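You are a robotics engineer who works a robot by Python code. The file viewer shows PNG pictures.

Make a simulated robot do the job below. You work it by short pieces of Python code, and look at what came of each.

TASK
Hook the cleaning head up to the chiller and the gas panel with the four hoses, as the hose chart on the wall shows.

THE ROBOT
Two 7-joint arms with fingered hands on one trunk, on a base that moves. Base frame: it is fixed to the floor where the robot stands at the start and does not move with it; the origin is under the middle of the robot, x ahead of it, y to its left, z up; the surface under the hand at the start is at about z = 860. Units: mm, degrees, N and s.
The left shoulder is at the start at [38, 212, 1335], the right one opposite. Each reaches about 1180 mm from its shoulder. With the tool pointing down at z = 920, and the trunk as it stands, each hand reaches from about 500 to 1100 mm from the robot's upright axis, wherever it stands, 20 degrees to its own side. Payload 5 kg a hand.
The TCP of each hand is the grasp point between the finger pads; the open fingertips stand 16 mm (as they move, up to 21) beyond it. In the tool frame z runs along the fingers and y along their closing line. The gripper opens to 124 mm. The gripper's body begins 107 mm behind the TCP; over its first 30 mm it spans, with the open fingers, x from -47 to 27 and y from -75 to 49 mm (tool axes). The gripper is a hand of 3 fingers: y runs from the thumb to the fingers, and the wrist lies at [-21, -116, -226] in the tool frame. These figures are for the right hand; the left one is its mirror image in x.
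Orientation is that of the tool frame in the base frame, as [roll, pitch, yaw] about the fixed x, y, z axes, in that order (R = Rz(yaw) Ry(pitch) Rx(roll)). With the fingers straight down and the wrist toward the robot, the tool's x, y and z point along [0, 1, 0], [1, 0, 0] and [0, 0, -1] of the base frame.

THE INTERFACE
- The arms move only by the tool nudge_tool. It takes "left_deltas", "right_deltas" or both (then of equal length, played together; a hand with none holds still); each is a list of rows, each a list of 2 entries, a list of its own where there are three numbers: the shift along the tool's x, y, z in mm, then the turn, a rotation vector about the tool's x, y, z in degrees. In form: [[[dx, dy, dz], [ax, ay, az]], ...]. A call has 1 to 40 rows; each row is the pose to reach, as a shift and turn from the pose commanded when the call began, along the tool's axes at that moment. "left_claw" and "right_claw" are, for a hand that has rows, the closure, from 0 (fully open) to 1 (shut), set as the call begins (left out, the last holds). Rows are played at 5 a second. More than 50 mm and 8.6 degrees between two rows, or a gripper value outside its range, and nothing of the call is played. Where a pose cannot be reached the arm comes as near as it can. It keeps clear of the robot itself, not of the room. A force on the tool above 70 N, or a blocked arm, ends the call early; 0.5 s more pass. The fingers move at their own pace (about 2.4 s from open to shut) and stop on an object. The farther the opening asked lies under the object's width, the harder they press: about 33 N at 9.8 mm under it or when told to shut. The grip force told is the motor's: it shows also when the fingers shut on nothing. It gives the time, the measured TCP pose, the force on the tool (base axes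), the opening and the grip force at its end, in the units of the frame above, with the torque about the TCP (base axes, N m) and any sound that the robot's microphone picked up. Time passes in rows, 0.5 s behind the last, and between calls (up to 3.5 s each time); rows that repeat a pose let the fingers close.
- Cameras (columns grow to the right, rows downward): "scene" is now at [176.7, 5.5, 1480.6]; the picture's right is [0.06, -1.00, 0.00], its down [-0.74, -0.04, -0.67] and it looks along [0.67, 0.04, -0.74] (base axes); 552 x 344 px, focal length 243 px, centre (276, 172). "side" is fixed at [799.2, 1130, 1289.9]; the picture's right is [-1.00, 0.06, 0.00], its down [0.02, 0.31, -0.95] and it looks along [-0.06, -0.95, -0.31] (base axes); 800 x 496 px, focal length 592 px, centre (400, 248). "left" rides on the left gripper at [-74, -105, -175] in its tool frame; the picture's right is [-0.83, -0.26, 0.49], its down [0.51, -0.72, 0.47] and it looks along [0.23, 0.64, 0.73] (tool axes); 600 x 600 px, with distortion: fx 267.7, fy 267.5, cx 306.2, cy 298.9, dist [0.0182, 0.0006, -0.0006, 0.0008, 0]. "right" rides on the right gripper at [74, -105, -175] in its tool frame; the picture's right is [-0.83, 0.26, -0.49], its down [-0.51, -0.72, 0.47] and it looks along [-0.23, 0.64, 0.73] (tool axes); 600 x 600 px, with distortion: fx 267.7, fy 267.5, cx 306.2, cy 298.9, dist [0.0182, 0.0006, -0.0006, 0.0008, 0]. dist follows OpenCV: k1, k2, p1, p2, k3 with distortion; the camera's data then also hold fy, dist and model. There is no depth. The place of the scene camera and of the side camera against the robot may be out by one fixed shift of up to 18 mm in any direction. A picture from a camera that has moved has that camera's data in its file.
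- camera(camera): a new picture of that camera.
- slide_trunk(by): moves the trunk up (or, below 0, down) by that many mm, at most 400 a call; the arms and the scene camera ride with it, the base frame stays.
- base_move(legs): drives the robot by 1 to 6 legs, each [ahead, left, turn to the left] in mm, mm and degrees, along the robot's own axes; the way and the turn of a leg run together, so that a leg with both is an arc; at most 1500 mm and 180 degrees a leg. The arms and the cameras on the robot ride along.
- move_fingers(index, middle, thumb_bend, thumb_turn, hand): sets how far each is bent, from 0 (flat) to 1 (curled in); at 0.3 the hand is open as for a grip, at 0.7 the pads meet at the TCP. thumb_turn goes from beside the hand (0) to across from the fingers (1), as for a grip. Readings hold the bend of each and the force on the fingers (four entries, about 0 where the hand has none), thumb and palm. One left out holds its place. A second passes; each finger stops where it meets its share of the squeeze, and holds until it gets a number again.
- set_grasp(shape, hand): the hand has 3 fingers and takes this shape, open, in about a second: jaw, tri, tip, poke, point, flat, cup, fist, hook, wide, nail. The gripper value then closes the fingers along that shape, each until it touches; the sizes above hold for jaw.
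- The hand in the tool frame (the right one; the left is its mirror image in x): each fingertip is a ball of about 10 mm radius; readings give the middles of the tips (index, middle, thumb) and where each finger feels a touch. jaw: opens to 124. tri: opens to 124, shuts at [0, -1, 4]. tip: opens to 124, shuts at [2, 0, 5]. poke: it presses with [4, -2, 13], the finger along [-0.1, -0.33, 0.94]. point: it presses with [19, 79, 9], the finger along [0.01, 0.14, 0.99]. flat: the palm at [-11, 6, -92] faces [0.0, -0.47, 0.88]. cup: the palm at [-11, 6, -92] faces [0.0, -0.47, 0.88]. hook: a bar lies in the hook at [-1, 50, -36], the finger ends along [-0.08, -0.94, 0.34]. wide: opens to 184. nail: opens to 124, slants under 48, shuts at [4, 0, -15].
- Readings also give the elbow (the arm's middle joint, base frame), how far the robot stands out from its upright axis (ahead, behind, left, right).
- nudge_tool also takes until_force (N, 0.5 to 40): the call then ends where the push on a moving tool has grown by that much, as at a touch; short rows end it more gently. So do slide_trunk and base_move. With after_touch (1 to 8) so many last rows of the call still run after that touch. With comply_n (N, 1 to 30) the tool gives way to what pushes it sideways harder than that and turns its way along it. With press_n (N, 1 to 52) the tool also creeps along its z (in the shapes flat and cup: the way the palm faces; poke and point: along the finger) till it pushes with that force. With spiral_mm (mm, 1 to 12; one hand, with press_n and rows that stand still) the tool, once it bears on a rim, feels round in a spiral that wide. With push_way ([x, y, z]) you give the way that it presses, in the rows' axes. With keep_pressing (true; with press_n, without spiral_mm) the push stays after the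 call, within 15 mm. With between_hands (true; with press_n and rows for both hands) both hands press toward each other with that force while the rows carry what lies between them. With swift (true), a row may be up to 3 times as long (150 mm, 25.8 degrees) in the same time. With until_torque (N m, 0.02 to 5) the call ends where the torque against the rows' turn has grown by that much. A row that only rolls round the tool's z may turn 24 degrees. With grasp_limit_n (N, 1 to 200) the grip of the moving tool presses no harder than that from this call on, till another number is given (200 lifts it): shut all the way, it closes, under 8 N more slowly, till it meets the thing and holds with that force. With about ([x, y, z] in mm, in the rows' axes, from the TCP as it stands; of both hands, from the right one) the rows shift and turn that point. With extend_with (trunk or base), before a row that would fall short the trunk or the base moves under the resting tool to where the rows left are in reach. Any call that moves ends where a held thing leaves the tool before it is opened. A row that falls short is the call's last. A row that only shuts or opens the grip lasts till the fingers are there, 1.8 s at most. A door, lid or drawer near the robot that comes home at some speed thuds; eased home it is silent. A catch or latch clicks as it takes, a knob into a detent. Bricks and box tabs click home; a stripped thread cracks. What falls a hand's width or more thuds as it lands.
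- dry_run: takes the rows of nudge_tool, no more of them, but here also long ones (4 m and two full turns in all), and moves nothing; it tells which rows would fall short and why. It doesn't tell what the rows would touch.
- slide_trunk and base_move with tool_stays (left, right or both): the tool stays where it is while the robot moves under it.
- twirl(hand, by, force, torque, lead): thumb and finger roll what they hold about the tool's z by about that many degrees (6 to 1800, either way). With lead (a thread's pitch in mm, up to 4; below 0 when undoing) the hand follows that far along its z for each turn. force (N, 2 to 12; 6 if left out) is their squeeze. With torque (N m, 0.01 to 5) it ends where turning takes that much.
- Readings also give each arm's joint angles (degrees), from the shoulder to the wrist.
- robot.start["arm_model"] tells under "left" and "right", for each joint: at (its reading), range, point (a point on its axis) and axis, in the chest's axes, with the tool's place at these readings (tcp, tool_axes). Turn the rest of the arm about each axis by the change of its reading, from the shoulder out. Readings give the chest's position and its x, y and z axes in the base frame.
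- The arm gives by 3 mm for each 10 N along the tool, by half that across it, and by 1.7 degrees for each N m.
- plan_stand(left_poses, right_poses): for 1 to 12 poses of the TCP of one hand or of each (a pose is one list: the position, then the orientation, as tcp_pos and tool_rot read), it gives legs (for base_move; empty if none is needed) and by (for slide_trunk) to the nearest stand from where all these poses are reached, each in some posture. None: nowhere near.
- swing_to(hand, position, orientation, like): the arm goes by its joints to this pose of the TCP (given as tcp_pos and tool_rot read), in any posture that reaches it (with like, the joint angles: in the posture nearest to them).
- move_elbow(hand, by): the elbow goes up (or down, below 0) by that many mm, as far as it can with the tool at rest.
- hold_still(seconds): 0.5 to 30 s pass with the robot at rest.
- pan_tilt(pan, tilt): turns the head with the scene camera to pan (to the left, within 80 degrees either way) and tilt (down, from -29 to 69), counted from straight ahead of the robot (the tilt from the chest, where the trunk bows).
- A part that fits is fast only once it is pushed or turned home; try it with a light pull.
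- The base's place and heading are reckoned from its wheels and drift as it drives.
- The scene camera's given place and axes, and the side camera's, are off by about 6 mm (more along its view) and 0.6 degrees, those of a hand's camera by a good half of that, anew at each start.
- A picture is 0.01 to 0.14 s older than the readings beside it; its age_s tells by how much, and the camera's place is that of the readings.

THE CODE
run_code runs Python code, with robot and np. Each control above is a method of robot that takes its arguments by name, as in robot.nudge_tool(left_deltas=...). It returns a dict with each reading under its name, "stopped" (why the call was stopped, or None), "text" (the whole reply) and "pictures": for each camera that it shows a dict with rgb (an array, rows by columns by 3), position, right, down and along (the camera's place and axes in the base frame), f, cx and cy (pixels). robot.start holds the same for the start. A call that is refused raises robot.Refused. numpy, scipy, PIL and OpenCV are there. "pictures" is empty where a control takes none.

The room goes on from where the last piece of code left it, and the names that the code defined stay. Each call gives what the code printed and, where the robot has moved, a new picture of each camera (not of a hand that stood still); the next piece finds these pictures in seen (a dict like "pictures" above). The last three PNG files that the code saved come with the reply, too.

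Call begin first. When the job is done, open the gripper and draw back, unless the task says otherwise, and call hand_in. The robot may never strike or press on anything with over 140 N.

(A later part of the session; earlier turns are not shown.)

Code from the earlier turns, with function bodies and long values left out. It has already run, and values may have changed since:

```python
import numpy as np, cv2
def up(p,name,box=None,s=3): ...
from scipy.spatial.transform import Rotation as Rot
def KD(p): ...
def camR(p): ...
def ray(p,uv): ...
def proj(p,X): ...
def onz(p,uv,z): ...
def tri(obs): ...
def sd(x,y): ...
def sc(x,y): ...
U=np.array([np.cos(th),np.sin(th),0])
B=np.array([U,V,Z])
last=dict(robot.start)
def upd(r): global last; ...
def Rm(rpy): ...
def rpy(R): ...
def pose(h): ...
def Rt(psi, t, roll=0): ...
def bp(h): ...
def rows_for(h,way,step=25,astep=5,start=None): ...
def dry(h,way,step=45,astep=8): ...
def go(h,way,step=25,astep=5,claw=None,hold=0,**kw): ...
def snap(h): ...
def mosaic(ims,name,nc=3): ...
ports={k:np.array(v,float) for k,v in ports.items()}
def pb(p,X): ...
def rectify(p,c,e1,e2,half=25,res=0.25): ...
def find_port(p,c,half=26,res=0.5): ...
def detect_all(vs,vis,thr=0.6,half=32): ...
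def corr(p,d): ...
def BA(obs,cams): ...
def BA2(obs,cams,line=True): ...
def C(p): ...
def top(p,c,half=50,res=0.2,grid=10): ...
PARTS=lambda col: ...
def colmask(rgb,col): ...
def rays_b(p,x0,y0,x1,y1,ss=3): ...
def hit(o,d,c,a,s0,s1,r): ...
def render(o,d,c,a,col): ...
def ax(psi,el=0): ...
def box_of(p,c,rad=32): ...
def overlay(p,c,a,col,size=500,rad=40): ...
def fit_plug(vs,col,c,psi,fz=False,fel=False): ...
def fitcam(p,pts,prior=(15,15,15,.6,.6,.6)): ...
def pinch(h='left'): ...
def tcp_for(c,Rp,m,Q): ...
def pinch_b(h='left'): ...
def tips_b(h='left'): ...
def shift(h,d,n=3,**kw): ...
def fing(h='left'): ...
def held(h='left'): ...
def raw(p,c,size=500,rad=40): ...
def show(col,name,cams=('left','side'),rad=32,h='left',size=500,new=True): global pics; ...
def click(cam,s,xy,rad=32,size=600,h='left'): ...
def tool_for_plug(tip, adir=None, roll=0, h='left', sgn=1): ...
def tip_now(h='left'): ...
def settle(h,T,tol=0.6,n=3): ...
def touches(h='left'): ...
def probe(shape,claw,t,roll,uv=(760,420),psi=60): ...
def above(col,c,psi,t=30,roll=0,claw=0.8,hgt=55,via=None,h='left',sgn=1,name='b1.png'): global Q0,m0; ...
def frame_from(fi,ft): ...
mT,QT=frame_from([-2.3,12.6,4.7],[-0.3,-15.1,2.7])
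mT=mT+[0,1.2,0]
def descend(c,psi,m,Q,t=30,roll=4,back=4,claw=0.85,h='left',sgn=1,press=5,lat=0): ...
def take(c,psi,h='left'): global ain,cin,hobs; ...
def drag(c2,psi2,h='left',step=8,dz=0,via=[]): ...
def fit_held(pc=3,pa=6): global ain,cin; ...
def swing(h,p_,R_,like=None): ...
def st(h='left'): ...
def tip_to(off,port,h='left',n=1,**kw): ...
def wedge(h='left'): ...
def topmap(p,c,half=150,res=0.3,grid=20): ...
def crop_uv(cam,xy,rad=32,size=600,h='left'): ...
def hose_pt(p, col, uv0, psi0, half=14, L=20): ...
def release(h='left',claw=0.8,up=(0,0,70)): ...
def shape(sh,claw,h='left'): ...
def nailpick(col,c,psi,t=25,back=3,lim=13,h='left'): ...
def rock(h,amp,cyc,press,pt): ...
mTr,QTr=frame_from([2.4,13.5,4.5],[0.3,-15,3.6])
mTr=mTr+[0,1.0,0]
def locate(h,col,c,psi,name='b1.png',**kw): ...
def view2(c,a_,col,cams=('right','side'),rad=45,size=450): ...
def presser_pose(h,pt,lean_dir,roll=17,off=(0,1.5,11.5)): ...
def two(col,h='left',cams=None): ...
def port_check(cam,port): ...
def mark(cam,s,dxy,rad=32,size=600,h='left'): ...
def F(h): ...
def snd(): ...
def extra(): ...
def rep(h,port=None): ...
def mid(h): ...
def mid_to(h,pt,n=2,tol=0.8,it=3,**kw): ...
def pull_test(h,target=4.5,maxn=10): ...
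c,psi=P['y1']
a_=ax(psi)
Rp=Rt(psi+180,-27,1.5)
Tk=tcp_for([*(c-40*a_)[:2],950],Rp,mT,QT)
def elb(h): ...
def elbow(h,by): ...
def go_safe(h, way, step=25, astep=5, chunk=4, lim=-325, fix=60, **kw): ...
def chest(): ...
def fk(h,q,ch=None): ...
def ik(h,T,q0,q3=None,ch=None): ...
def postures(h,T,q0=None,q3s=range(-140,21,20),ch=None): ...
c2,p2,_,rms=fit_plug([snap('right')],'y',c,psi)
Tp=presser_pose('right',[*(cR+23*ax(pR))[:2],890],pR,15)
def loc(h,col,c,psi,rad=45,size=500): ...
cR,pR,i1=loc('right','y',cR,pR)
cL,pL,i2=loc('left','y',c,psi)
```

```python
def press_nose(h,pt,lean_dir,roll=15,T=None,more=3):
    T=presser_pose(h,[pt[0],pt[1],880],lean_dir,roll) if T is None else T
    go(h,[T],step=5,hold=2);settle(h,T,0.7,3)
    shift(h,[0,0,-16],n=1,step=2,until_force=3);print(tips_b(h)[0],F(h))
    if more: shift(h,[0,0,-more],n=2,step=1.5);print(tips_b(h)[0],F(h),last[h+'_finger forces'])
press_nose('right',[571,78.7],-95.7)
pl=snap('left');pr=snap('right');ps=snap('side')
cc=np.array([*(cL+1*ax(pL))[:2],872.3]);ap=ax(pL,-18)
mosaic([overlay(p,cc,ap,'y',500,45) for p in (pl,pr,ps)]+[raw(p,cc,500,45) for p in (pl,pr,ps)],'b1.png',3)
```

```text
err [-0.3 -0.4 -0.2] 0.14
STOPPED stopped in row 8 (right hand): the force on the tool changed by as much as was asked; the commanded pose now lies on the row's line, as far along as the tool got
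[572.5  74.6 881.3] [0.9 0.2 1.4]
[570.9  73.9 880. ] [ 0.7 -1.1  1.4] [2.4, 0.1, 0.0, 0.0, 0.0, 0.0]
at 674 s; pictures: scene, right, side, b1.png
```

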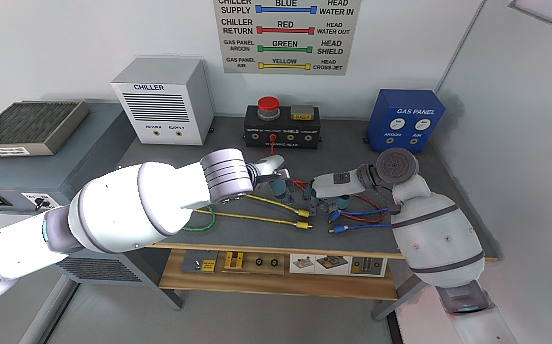

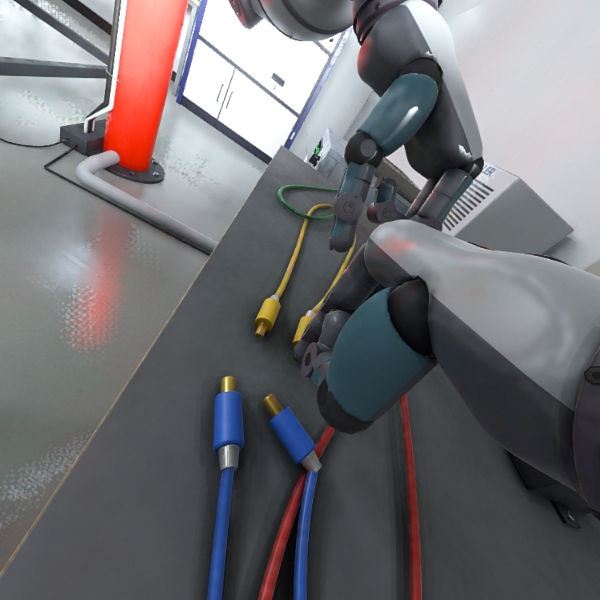

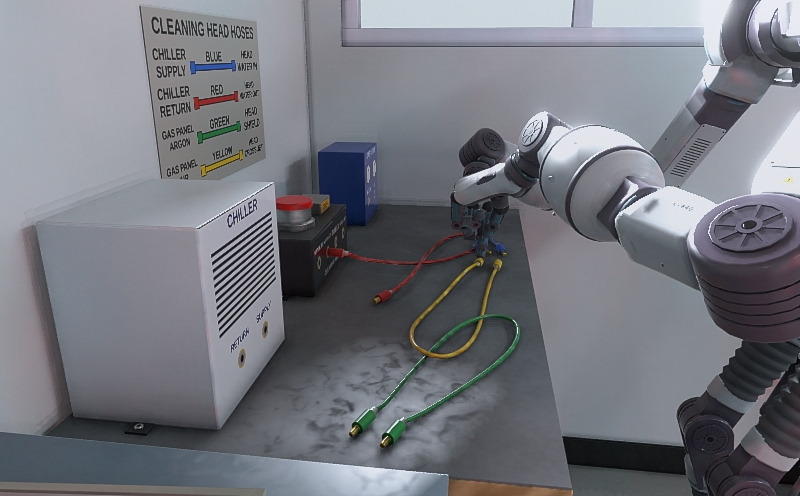

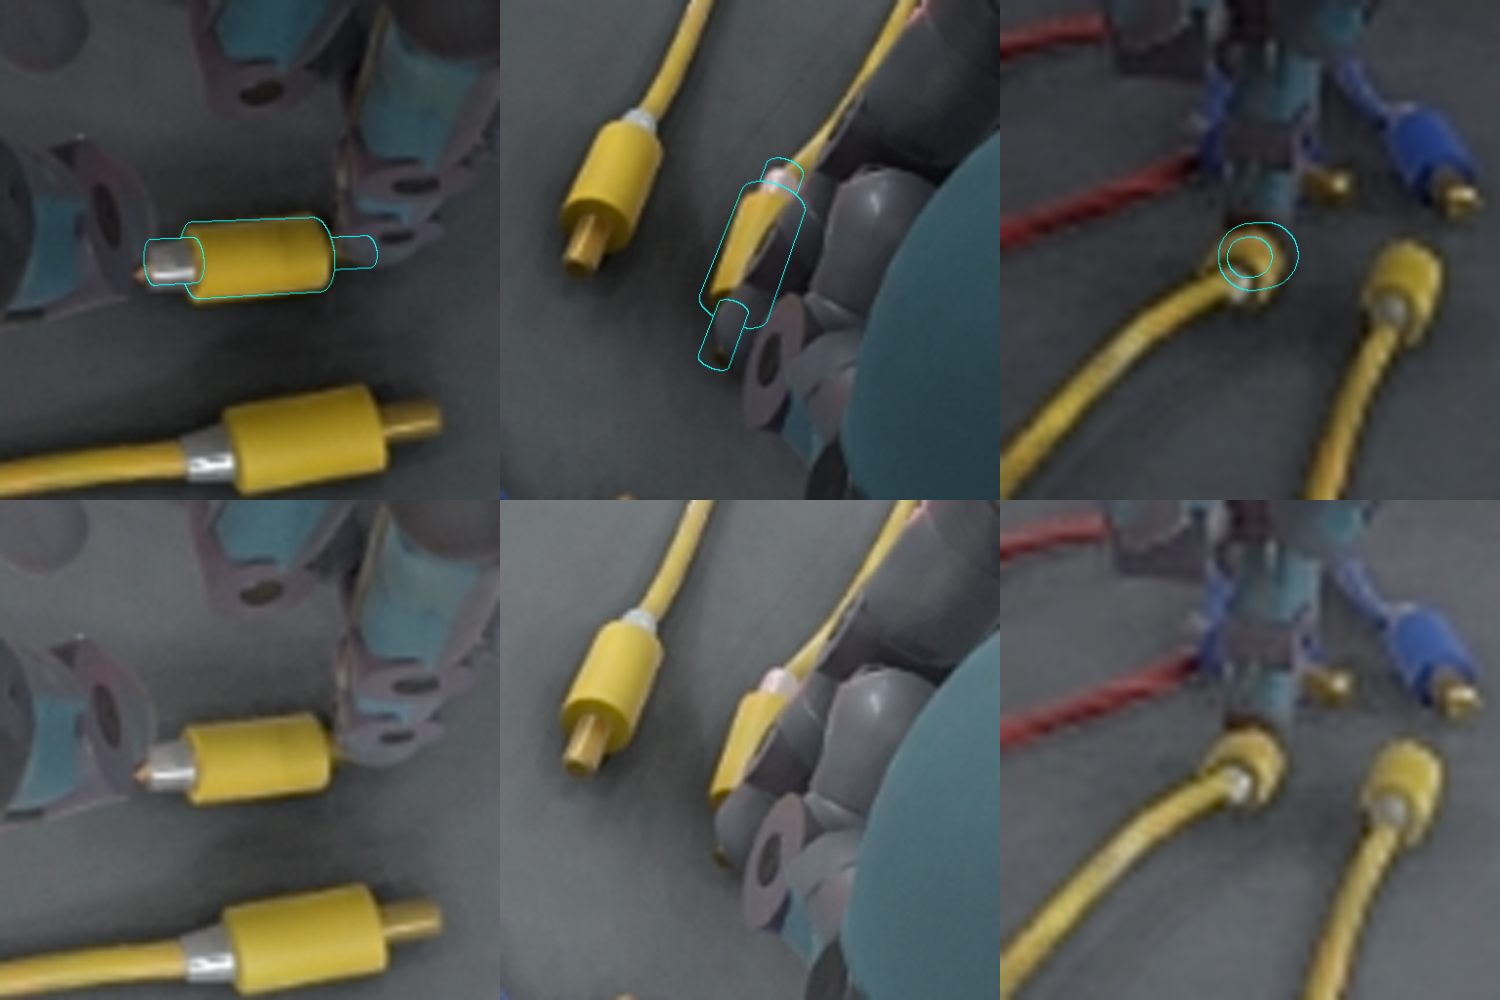

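```python
shift('right',[0,0.7,-2.5],n=2,step=1.5);print(tips_b('right')[0],F('right'),last['right_finger forces'])
pl=snap('left');pr=snap('right');ps=snap('side')
def tilted(c0,psi,el):
    # sleeve centre when the plug pivots on its front lower edge
    e=np.radians(el);a0=ax(psi);return np.array([*(c0+a0*(15-15*np.cos(e)+8*np.sin(e)))[:2],860+15*np.sin(e)+8*np.cos(e)]),ax(psi,-el)
def fit_tilt(p,col,c0,psi,el):
    cc,ap=tilted(c0,psi,el);p=C(p);bx=box_of(p,cc);o,d=rays_b(p,*bx,3);m=colmask(p['rgb'][bx[1]:bx[3],bx[0]:bx[2]],col)
    w=np.isfinite(hit(o,d,cc,ap,-22,17,14))[1::3,1::3]
    def f(x):
        cc,ap=tilted(c0+[x[0],x[1],0],psi+3*x[2],el)
        lab=render(o,d,cc,ap,col);k=((lab==1)).astype(np.float32)
        k=cv2.GaussianBlur(cv2.resize(k,m.shape[::-1],interpolation=cv2.INTER_AREA),(0,0),0.7);return (k-m)[w]
    x=np.zeros(3)
    for _ in range(10):
        J=np.array([(f(x+e)-f(x-e)) for e in np.eye(3)*0.5]).T
        dx=-np.linalg.solve(J.T@J+1e-2*np.eye(3),J.T@f(x));x+=np.clip(dx*1.2,-3,3)
        if abs(dx).max()<0.03:break
    return (*tilted(c0+[x[0],x[1],0],psi+3*x[2],el),psi+3*x[2],f(x).std())
for el in (10,13,16,19): print(el,fit_tilt(pl,'y',cL,pL,el))
cc,ap,ps2,_=fit_tilt(pl,'y',cL,pL,15)
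mosaic([overlay(p,cc,ap,'y',500,45) for p in (pl,pr,ps)]+[raw(p,cc,500,45) for p in (pl,pr,ps)],'b1.png',3)
```

```text
[570.7  72.6 878.3] [-0.8 -0.1  3.4] [4.0, 0.0, 0.0, 0.0, 0.0, 0.0]
10 (array([572. ,  98.6, 870.5]), array([-0.2, -1. , -0.2]), np.float64(-98.96761900421603), np.float64(0.1162774800126337))
13 (array([571.8,  99. , 871.2]), array([-0.1, -1. , -0.2]), np.float64(-97.9250586110257), np.float64(0.11331130416033737))
16 (array([571.6,  99.3, 871.8]), array([-0.1, -1. , -0.3]), np.float64(-96.93101202808472), np.float64(0.11208197991169351))
19 (array([571.4,  99.6, 872.4]), array([-0.1, -0.9, -0.3]), np.float64(-95.80891281582191), np.float64(0.11620847505012727))
at 676 s; pictures: scene, side, b1.png
```

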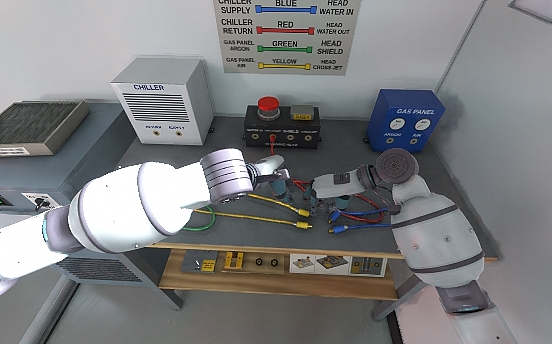

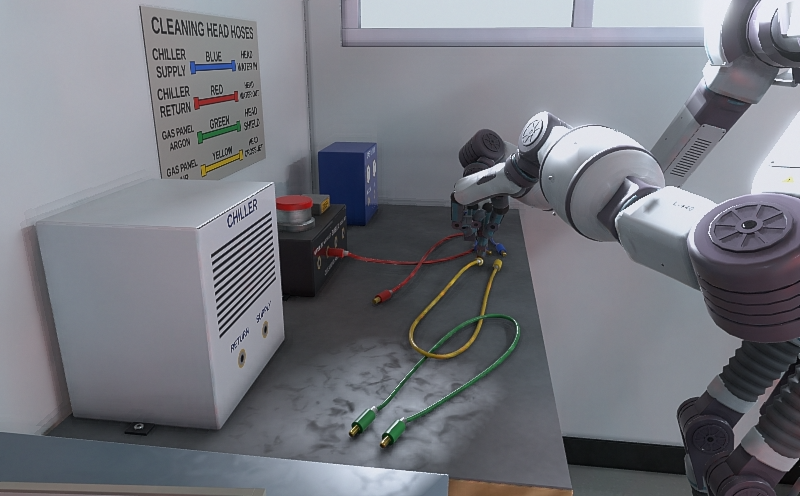

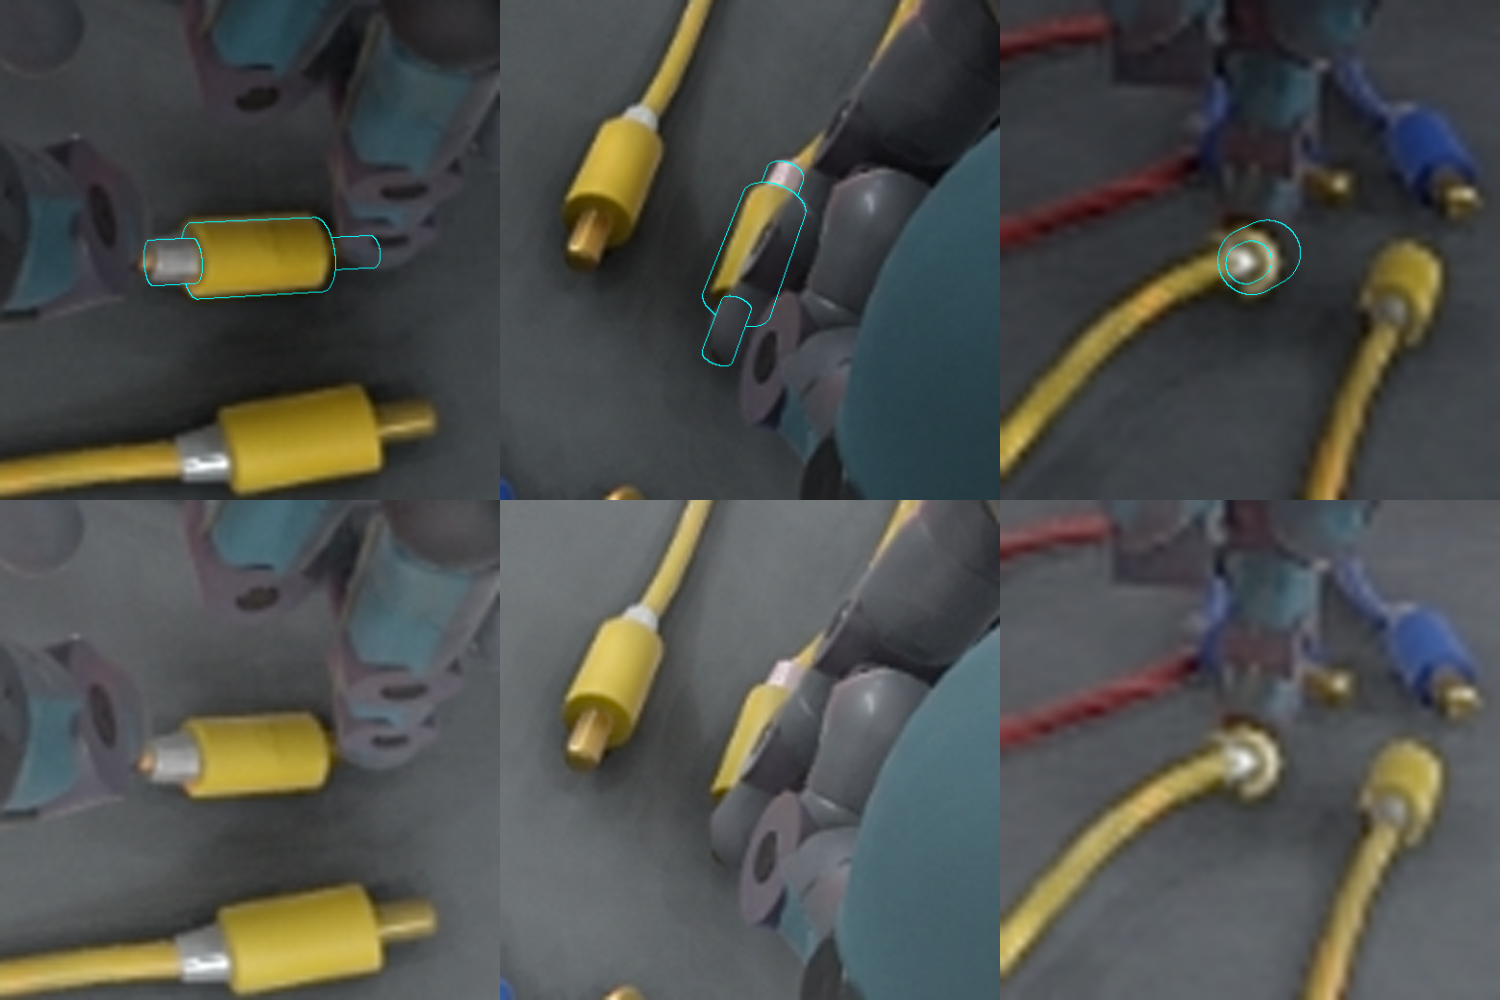

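```python
cc,ap,ps2,_=fit_tilt(pl,'y',cL,pL,17.5);ps2=-95.5;ap=ax(ps2,-17.5)
def pick_in(h,cc,ap,psi,Rp,s=-5,dz=0.5):
    m,Q=(mT,QT) if h=='left' else (mTr,QTr)
    pin=cc+s*ap;T=tcp_for(pin+[0,0,dz],Rp,m,Q)
    T0=(T[0]-18*ax(psi)+[0,0,30],T[1]);go(h,[T0],step=15,hold=2,until_force=4);settle(h,T0,0.8,2)
    T1=(T[0]-3*ax(psi)+[0,0,5],T[1]);go(h,[T1],step=5,hold=2,until_force=4)
    if not last['stopped']:
        go(h,[T],step=3,hold=2,until_force=4)
        if not last['stopped']: settle(h,T,0.7,3)
    print('pin',pin,'mid',mid(h),'F',F(h),last[h+'_finger forces']);print(tips_b(h)[[0,2]]);return T
Rp=Rt(ps2+180,-27,1.5)
T=pick_in('left',cc,ap,ps2,Rp)
print('presser F',F('right'))
pl=snap('left');pr=snap('right');ps=snap('side')
mosaic([overlay(p,cc,ap,'y',500,45) for p in (pl,pr,ps)]+[raw(p,cc,500,45) for p in (pl,pr,ps)],'b1.png',3)
```

```text
err [-0.5  0.3  0.7] 0.39
err [ 0.7 -0.6  1.6] 0.37
pin [571.9 104.2 873.6] mid [572.2 103.  874.6] F [-0.1  1.6  4.8] [0.0, 0.0, 0.0, 0.0, 4.9, 0.1]
[[591.2 101.5 874.9]
 [553.1 104.6 874.2]]
presser F [-0.2  0.4  0.5]
at 686 s; pictures: scene, left, side, b1.png
```

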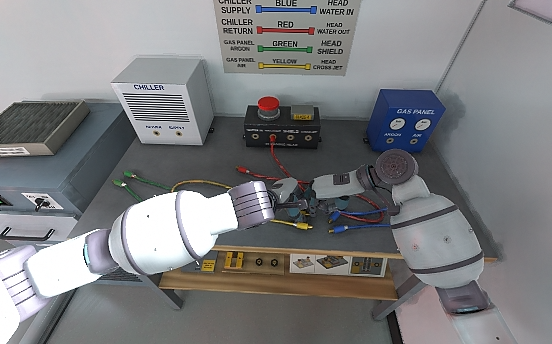

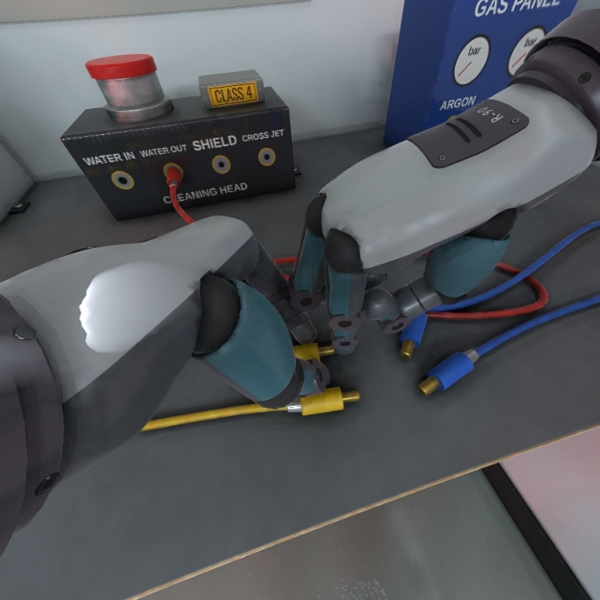

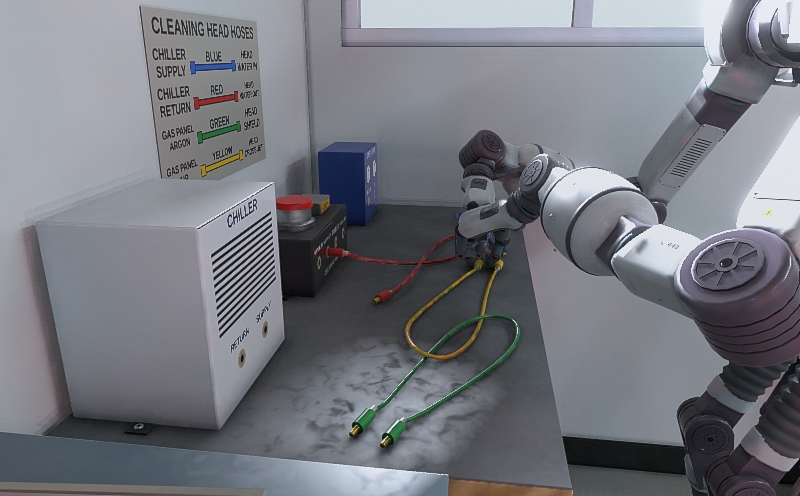

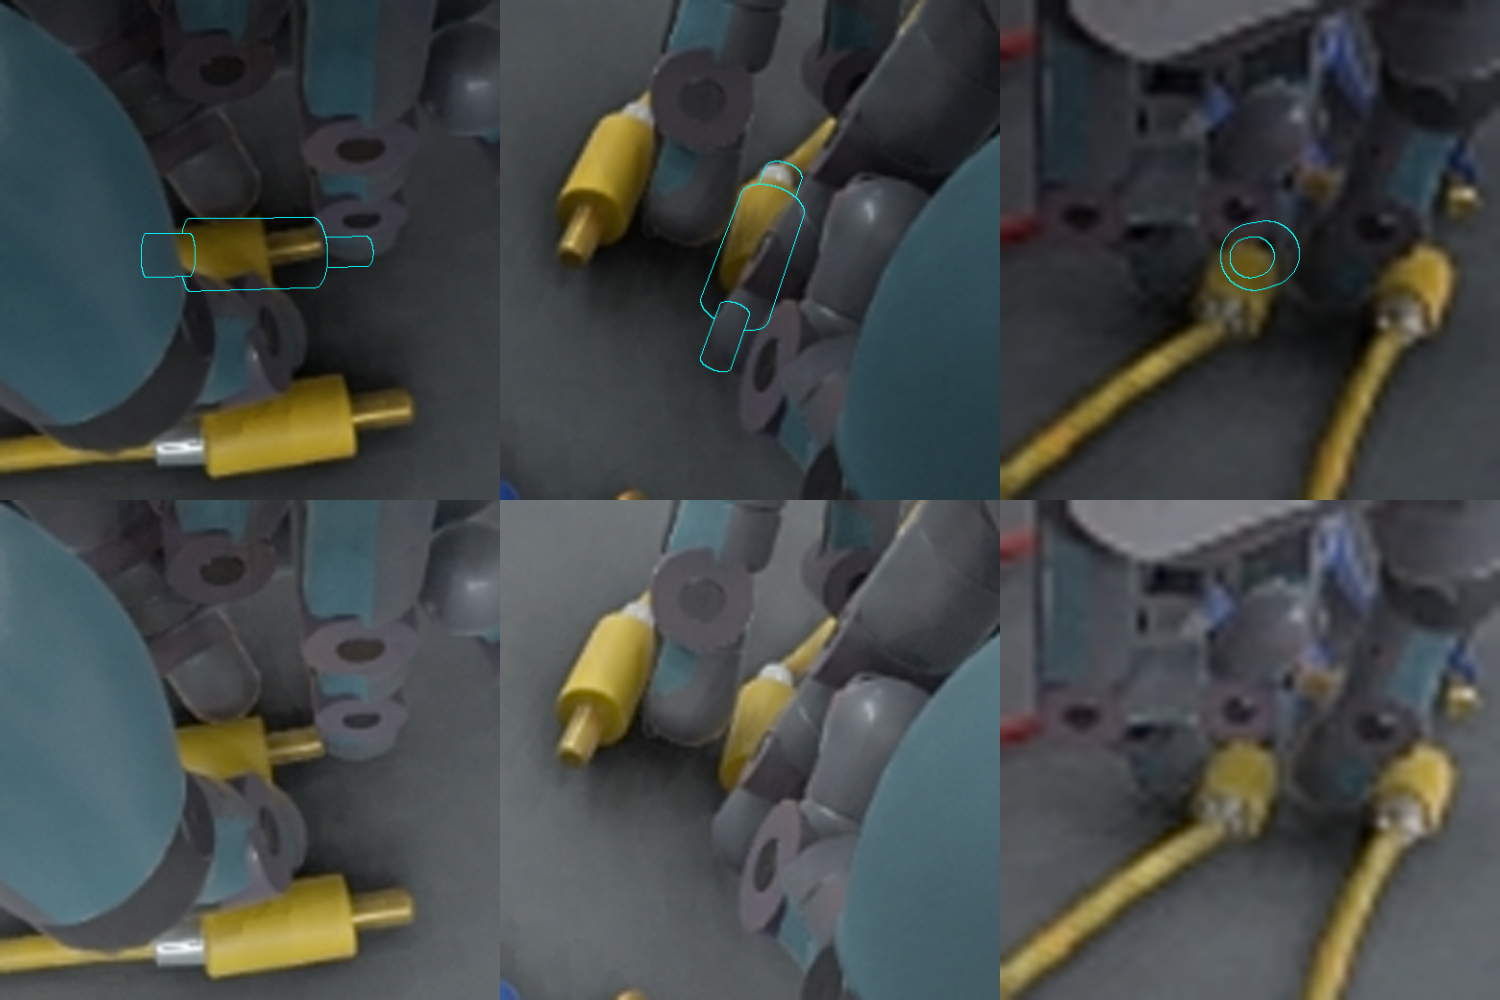

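```python
shift('left',[0,0,25],n=0,step=10);shift('left',-45*ax(ps2)+[0,0,45],n=2,step=15)
shift('right',[0,0,25],n=2,step=10)
cL,pL,i2=loc('left','y',cL-11*ax(pL),pL);cR,pR,i1=loc('right','y',cL,pL)
mosaic([i1,i2],'b1.png',2);print(tips_b('right')[0]);st('right')
```

```text
left sees [574.  109.5 868. ] -96.3 0.129
right sees [575.3 112.3 868. ] -96.9 0.236
[570.5  75.3 901.6]
right uvz [575.6  72.6 905.2] F [ 0.6 -0.8  0.4] w 0.2 gf 0.0 elb [ 196. -247.  926.] j [34, 24, -16, 108, 74, -86, -52] t 689.3
at 689 s; pictures: scene, right, left, side, b1.png
```

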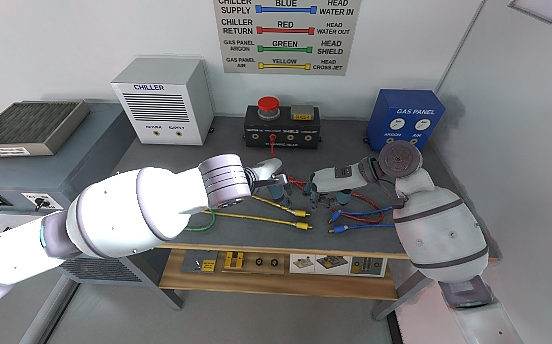

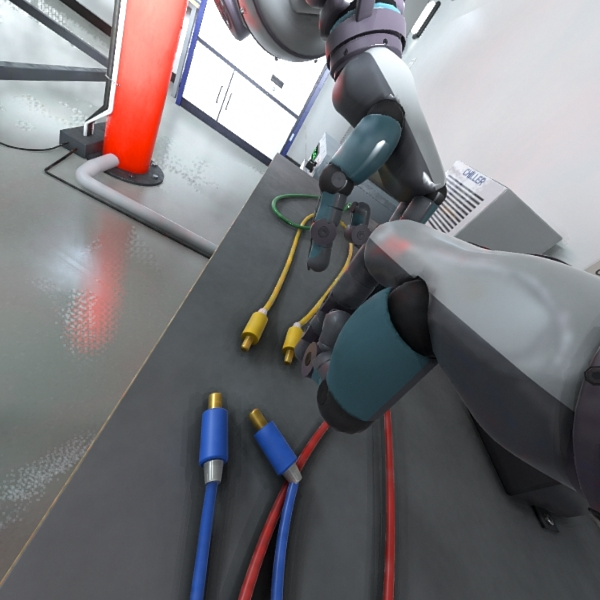

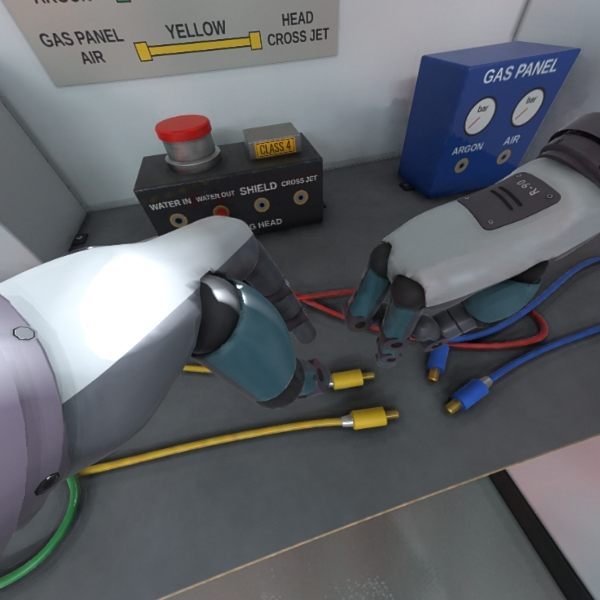

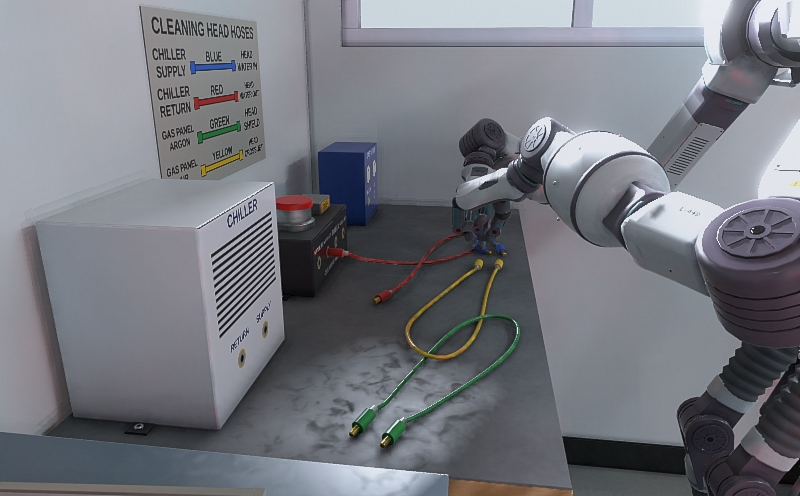

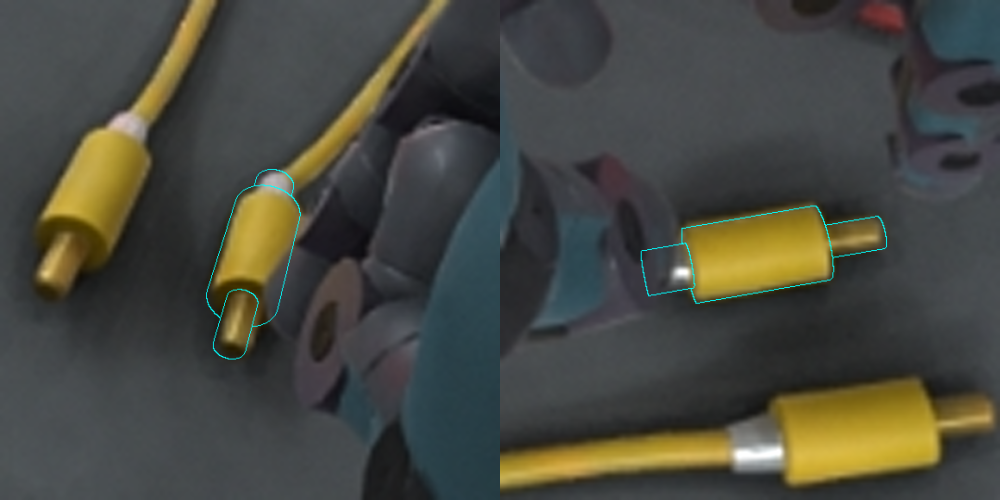

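```python
ps2=pL;cc,ap=tilted(cL,ps2,13)
Tp=presser_pose('right',[*(cL+23*ax(pL)+[1.2,0,0])[:2],880],pL,15);go('right',[Tp],step=6,hold=2);settle('right',Tp,0.7,3)
Rp=Rt(ps2+180,-27,1.5)
T=pick_in('left',cc,ap,ps2,Rp,s=-6,dz=2.0)
pl=snap('left');pr=snap('right');ps=snap('side')
mosaic([overlay(p,cL,ax(pL),'y',500,45) for p in (pl,pr,ps)]+[raw(p,cc,500,45) for p in (pl,pr,ps)],'b1.png',3);print(tips_b('right')[0])
```

```text
err [-0.6  0.1  0.5] 0.07
err [-1.  -1.6  0.9] 0.29
err [-0.6 -0.1 -0.8] 0.48
pin [574.4 113.1 872.5] mid [573.4 113.2 872.7] F [1.6 0.7 3.4] [0.0, 0.1, 0.0, 0.0, 3.1, 0.0]
[[592.4 111.8 872.7]
 [554.5 114.6 872.7]]
[571.7  82.3 891.4]
at 702 s; pictures: scene, right, left, side, b1.png
```

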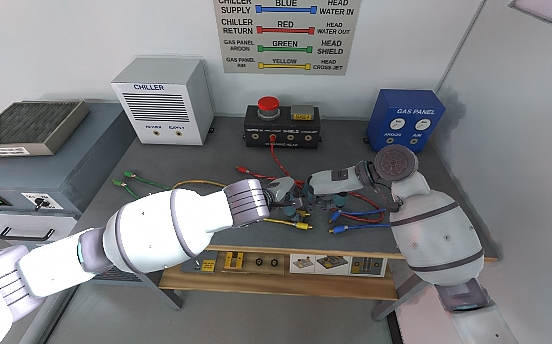

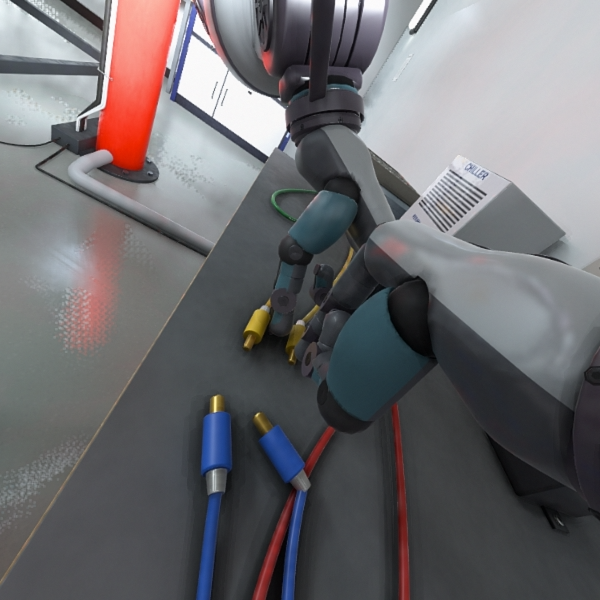

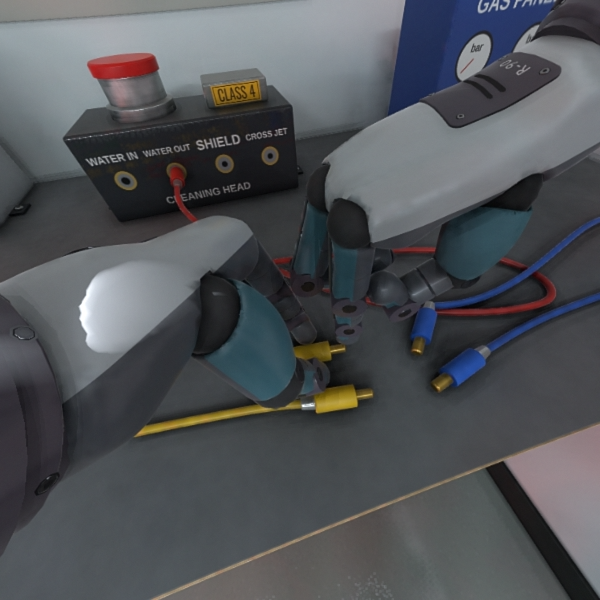

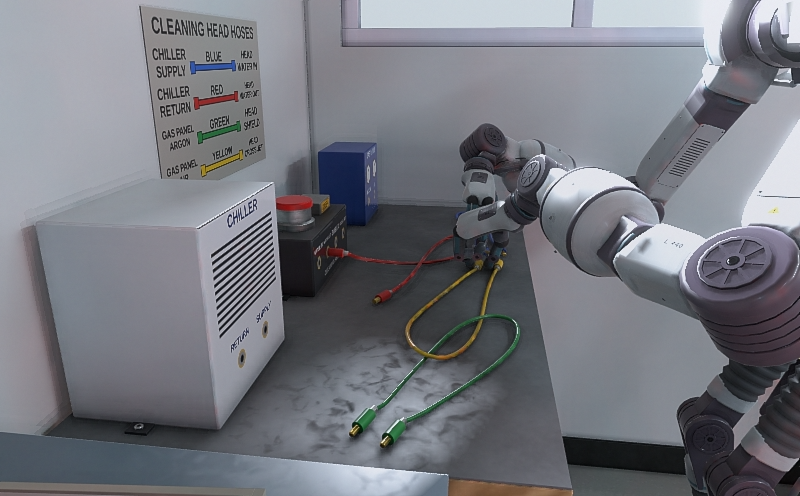

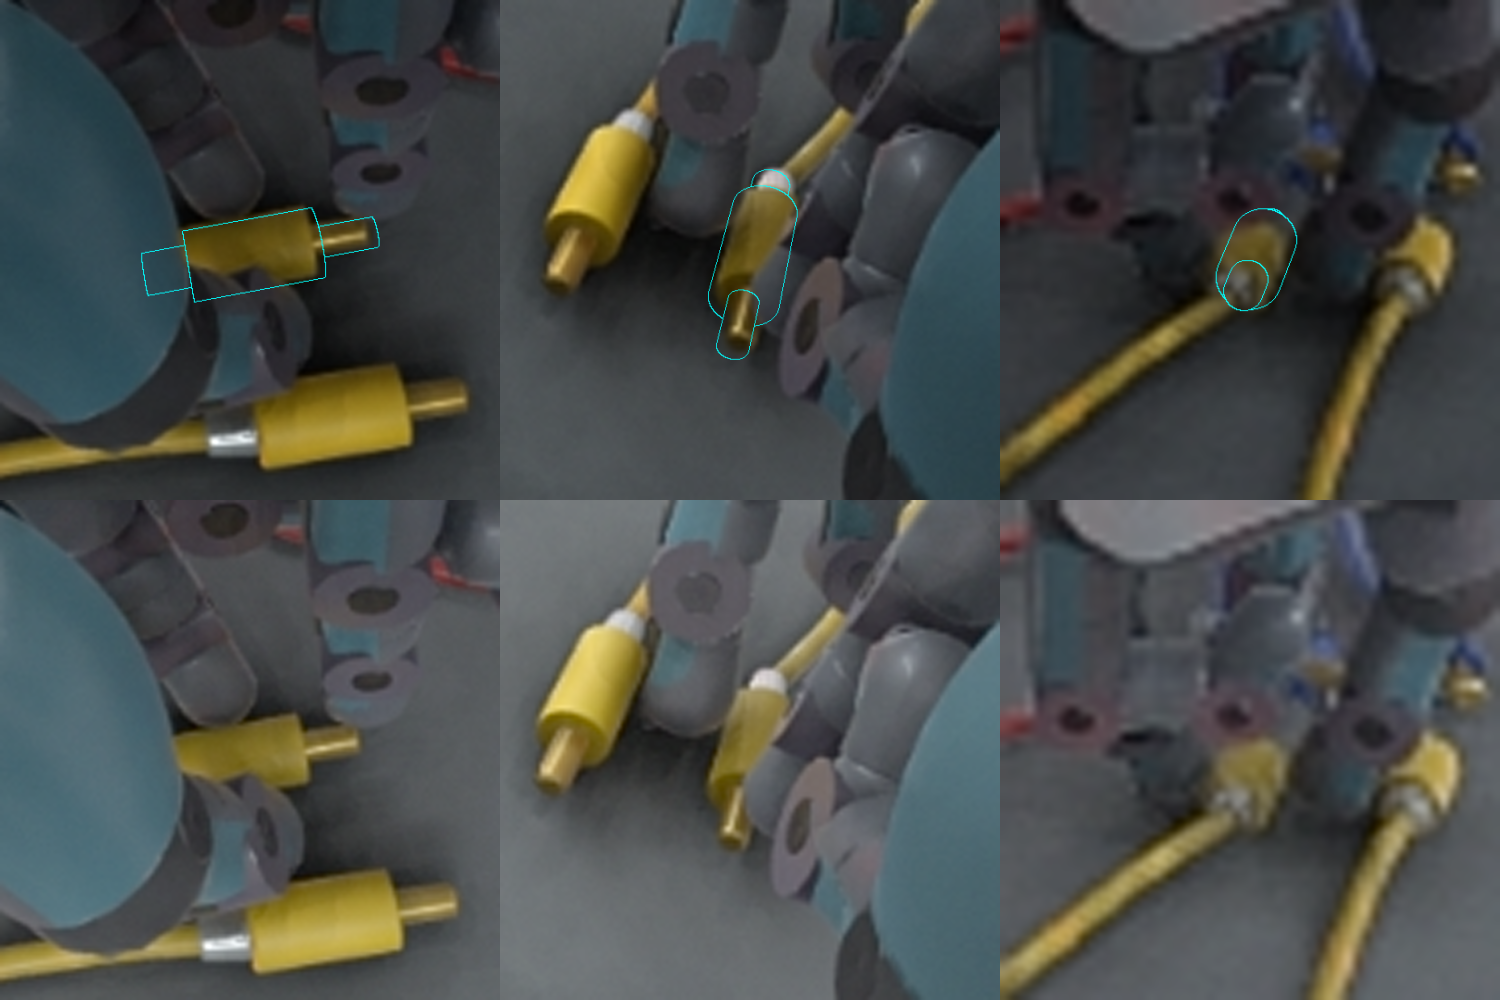

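```python
shift('left',[0.6,0,1.0],n=1)
shift('right',[0.7,1.8,-5],n=1,step=2.5);print(tips_b('right')[0],F('right'))
for i in range(4):
    z=tips_b('right')[0][2]
    if z<880.2 or last['right_finger forces'][0]>3.5: break
    shift('right',[0,0,-min(5,max(1.2,z-879.3))],n=1,step=2);print(tips_b('right')[0],F('right'),last['right_finger forces'][0])
pl=snap('left');pr=snap('right');ps=snap('side')
cc,ap=tilted(cL-1.5*ax(pL),pL,13)
ims=[overlay(p,cc,ap,'y',500,45) for p in (pl,pr,ps)]
shift('left',[0,0,0],claw=1.0,grasp_limit_n=22,n=6);rep('left');fing('left');print(tips_b('left')[[0,2]],F('right'))
pl=snap('left');pr=snap('right');ps=snap('side')
mosaic(ims+[overlay(p,cc,ap,'y',500,45) for p in (pl,pr,ps)],'b1.png',3)
```

```text
[572.5  84.3 884.7] [0.7 0.4 0.6]
[572.4  83.7 881.3] [ 0.1 -0.3  0.1] 0.5
[573.2  81.8 879.2] [0.1 0.2 3. ] 2.9
tcp [574.1 118.4 883.2] tip  F [ 2.1  5.6 10.8] T [-0.2  0.4  0.1] ff [12.6, 0.0, 0.1, 0.0, 20.2, 0.1] w 7.1 t 707.0 []
tips [[-8.0, 7.4, 4.4], [13.1, -2.5, -70.6], [-2.7, -4.7, 0.7]] ff [12.6, 0.0, 0.1, 0.0, 20.2, 0.1] w 7.1 gf 22.0 ['left_touch: [[-3.1, 6.4, 10.7], -, [0.3, -3.5, 8.8]]']
[[581.4 109.1 883. ]
 [569.4 115.7 883.8]] [-4.  -3.4  5.2]
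at 707 s; pictures: scene, right, left, side, b1.png
```

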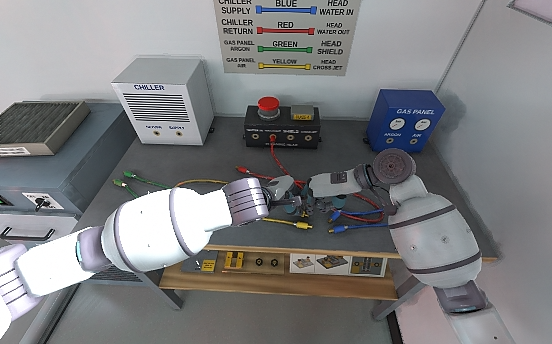

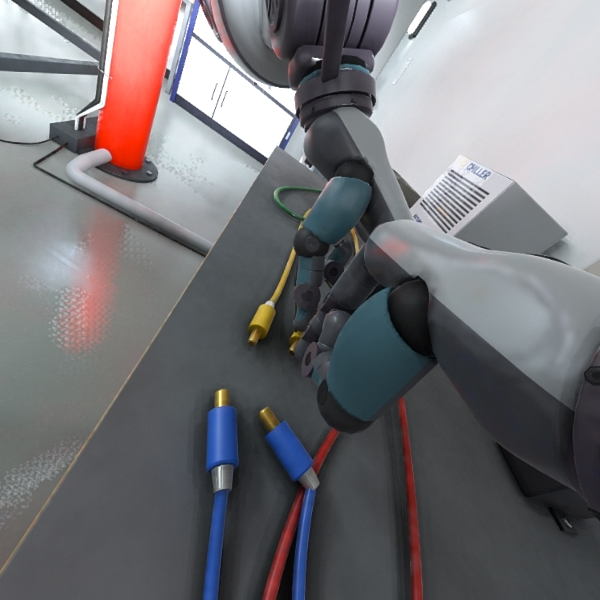

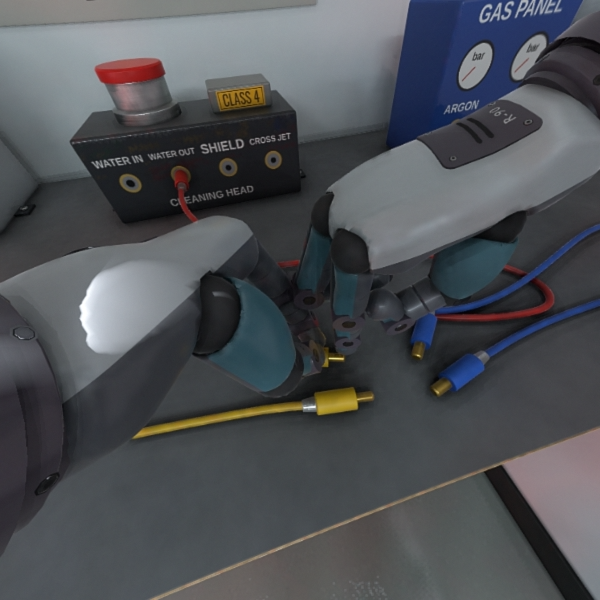

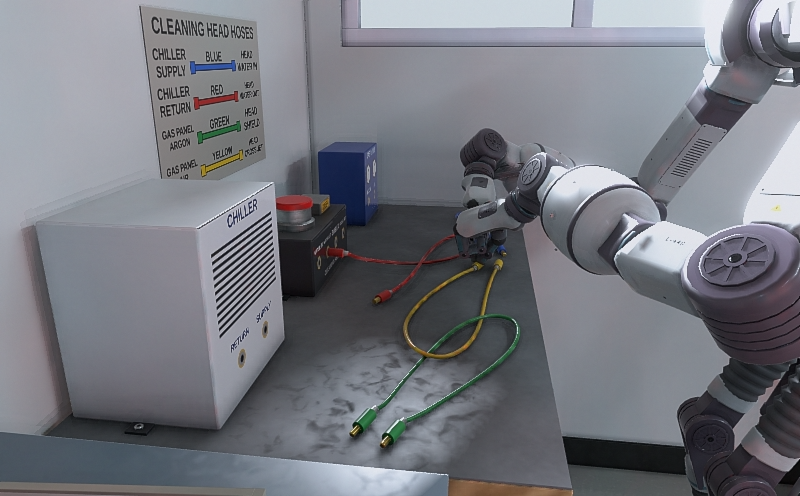

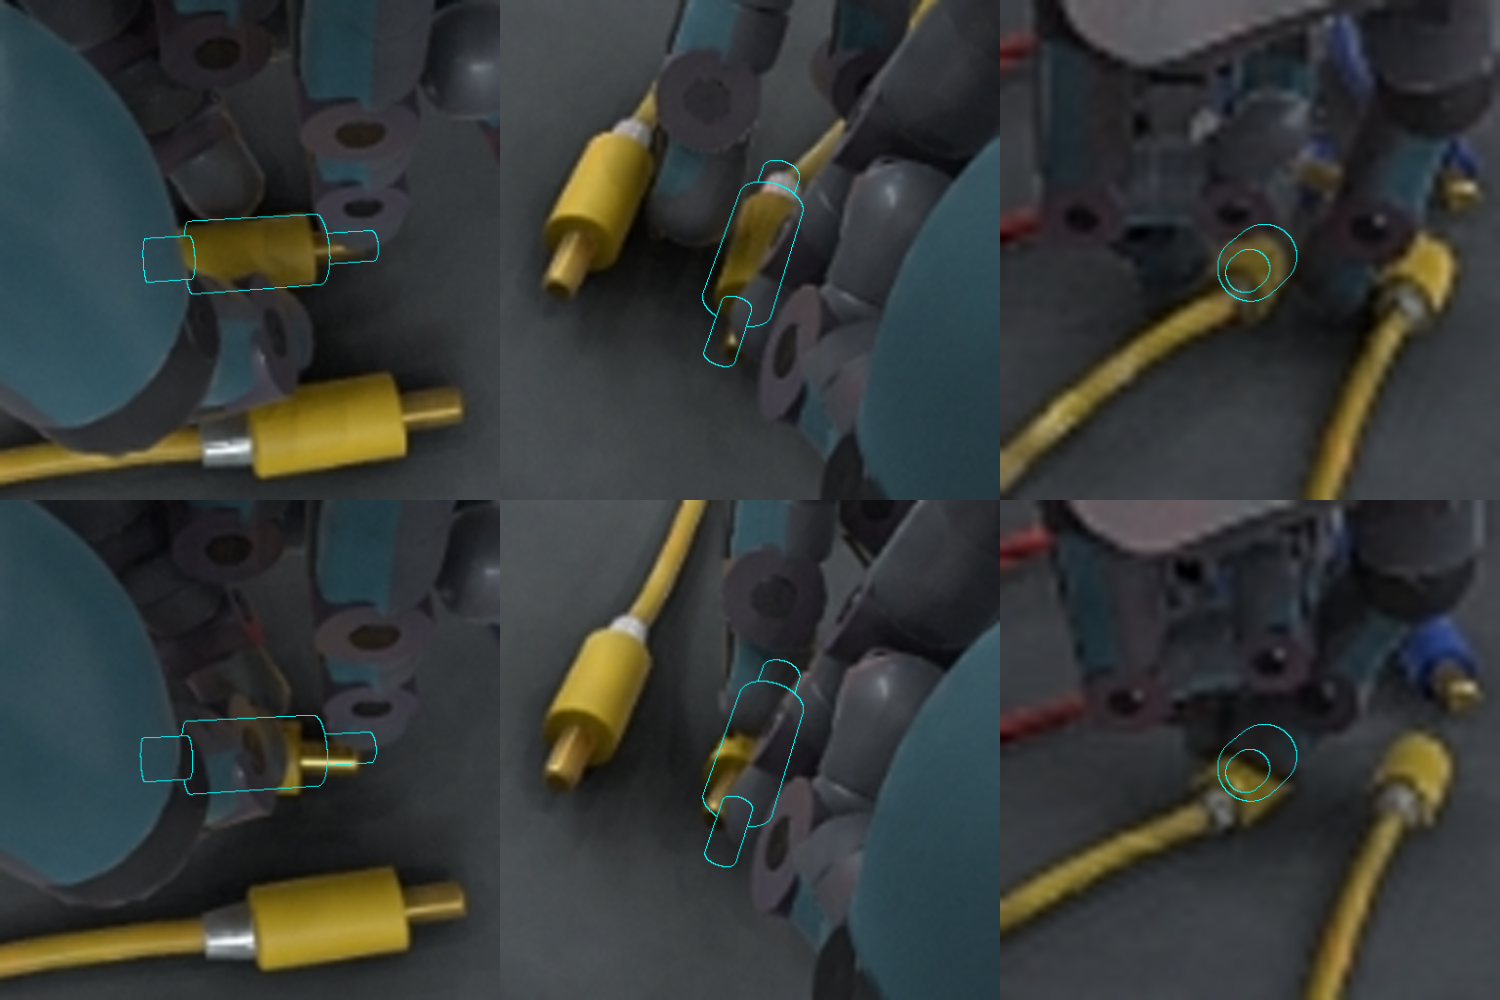

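```python
shift('right',-ax(ps2)*-4+[0,0,12],n=0,step=6)
shift('left',[0,0,6],claw=0.85,n=4);shift('left',[0,0,15],n=0,step=10);shift('left',-45*ax(ps2)+[0,0,45],n=2,step=15)
shift('right',[0,0,15],n=2,step=10)
cL,pL,i2=loc('left','y',cL-5*ax(pL),pL-8);cR,pR,i1=loc('right','y',cL,pL)
def ball(p,im,cen,pt,r=10,rad=45,size=500):
    p=C(p);bx=box_of(p,cen,rad);uv=np.ravel(pb(p,pt));k=size/(bx[2]-bx[0])
    d=np.linalg.norm(B@np.array(p['position'])-pt);e=np.cross(B@np.array(p['position'])-pt,[0.3,0.5,0.8]);e/=np.linalg.norm(e)
    rr=np.linalg.norm(np.ravel(pb(p,pt+r*e))-uv)
    im=im.copy();cv2.circle(im,(int((uv[0]+.5-bx[0])*k),int((uv[1]+.5-bx[1])*k)),int(rr*k),(255,0,255),1);return im
pl=snap('left');pr=snap('right');ft=tips_b('right')[0]
mosaic([ball(pr,i1,cR,ft),ball(pl,i2,cL,ft)],'b1.png',2);print(ft);st('right')
```

```text
left sees [575.2 111.3 868. ] -106.8 0.12
right sees [574.8 114.1 868. ] -104.2 0.191
[572.   81.1 904.5]
right uvz [576.1  77.8 908. ] F [0.3 1.1 0.9] w 0.2 gf 0.1 elb [ 199. -242.  924.] j [34, 23, -16, 108, 73, -86, -50] t 713.7
at 714 s; pictures: scene, right, left, side, b1.png
```

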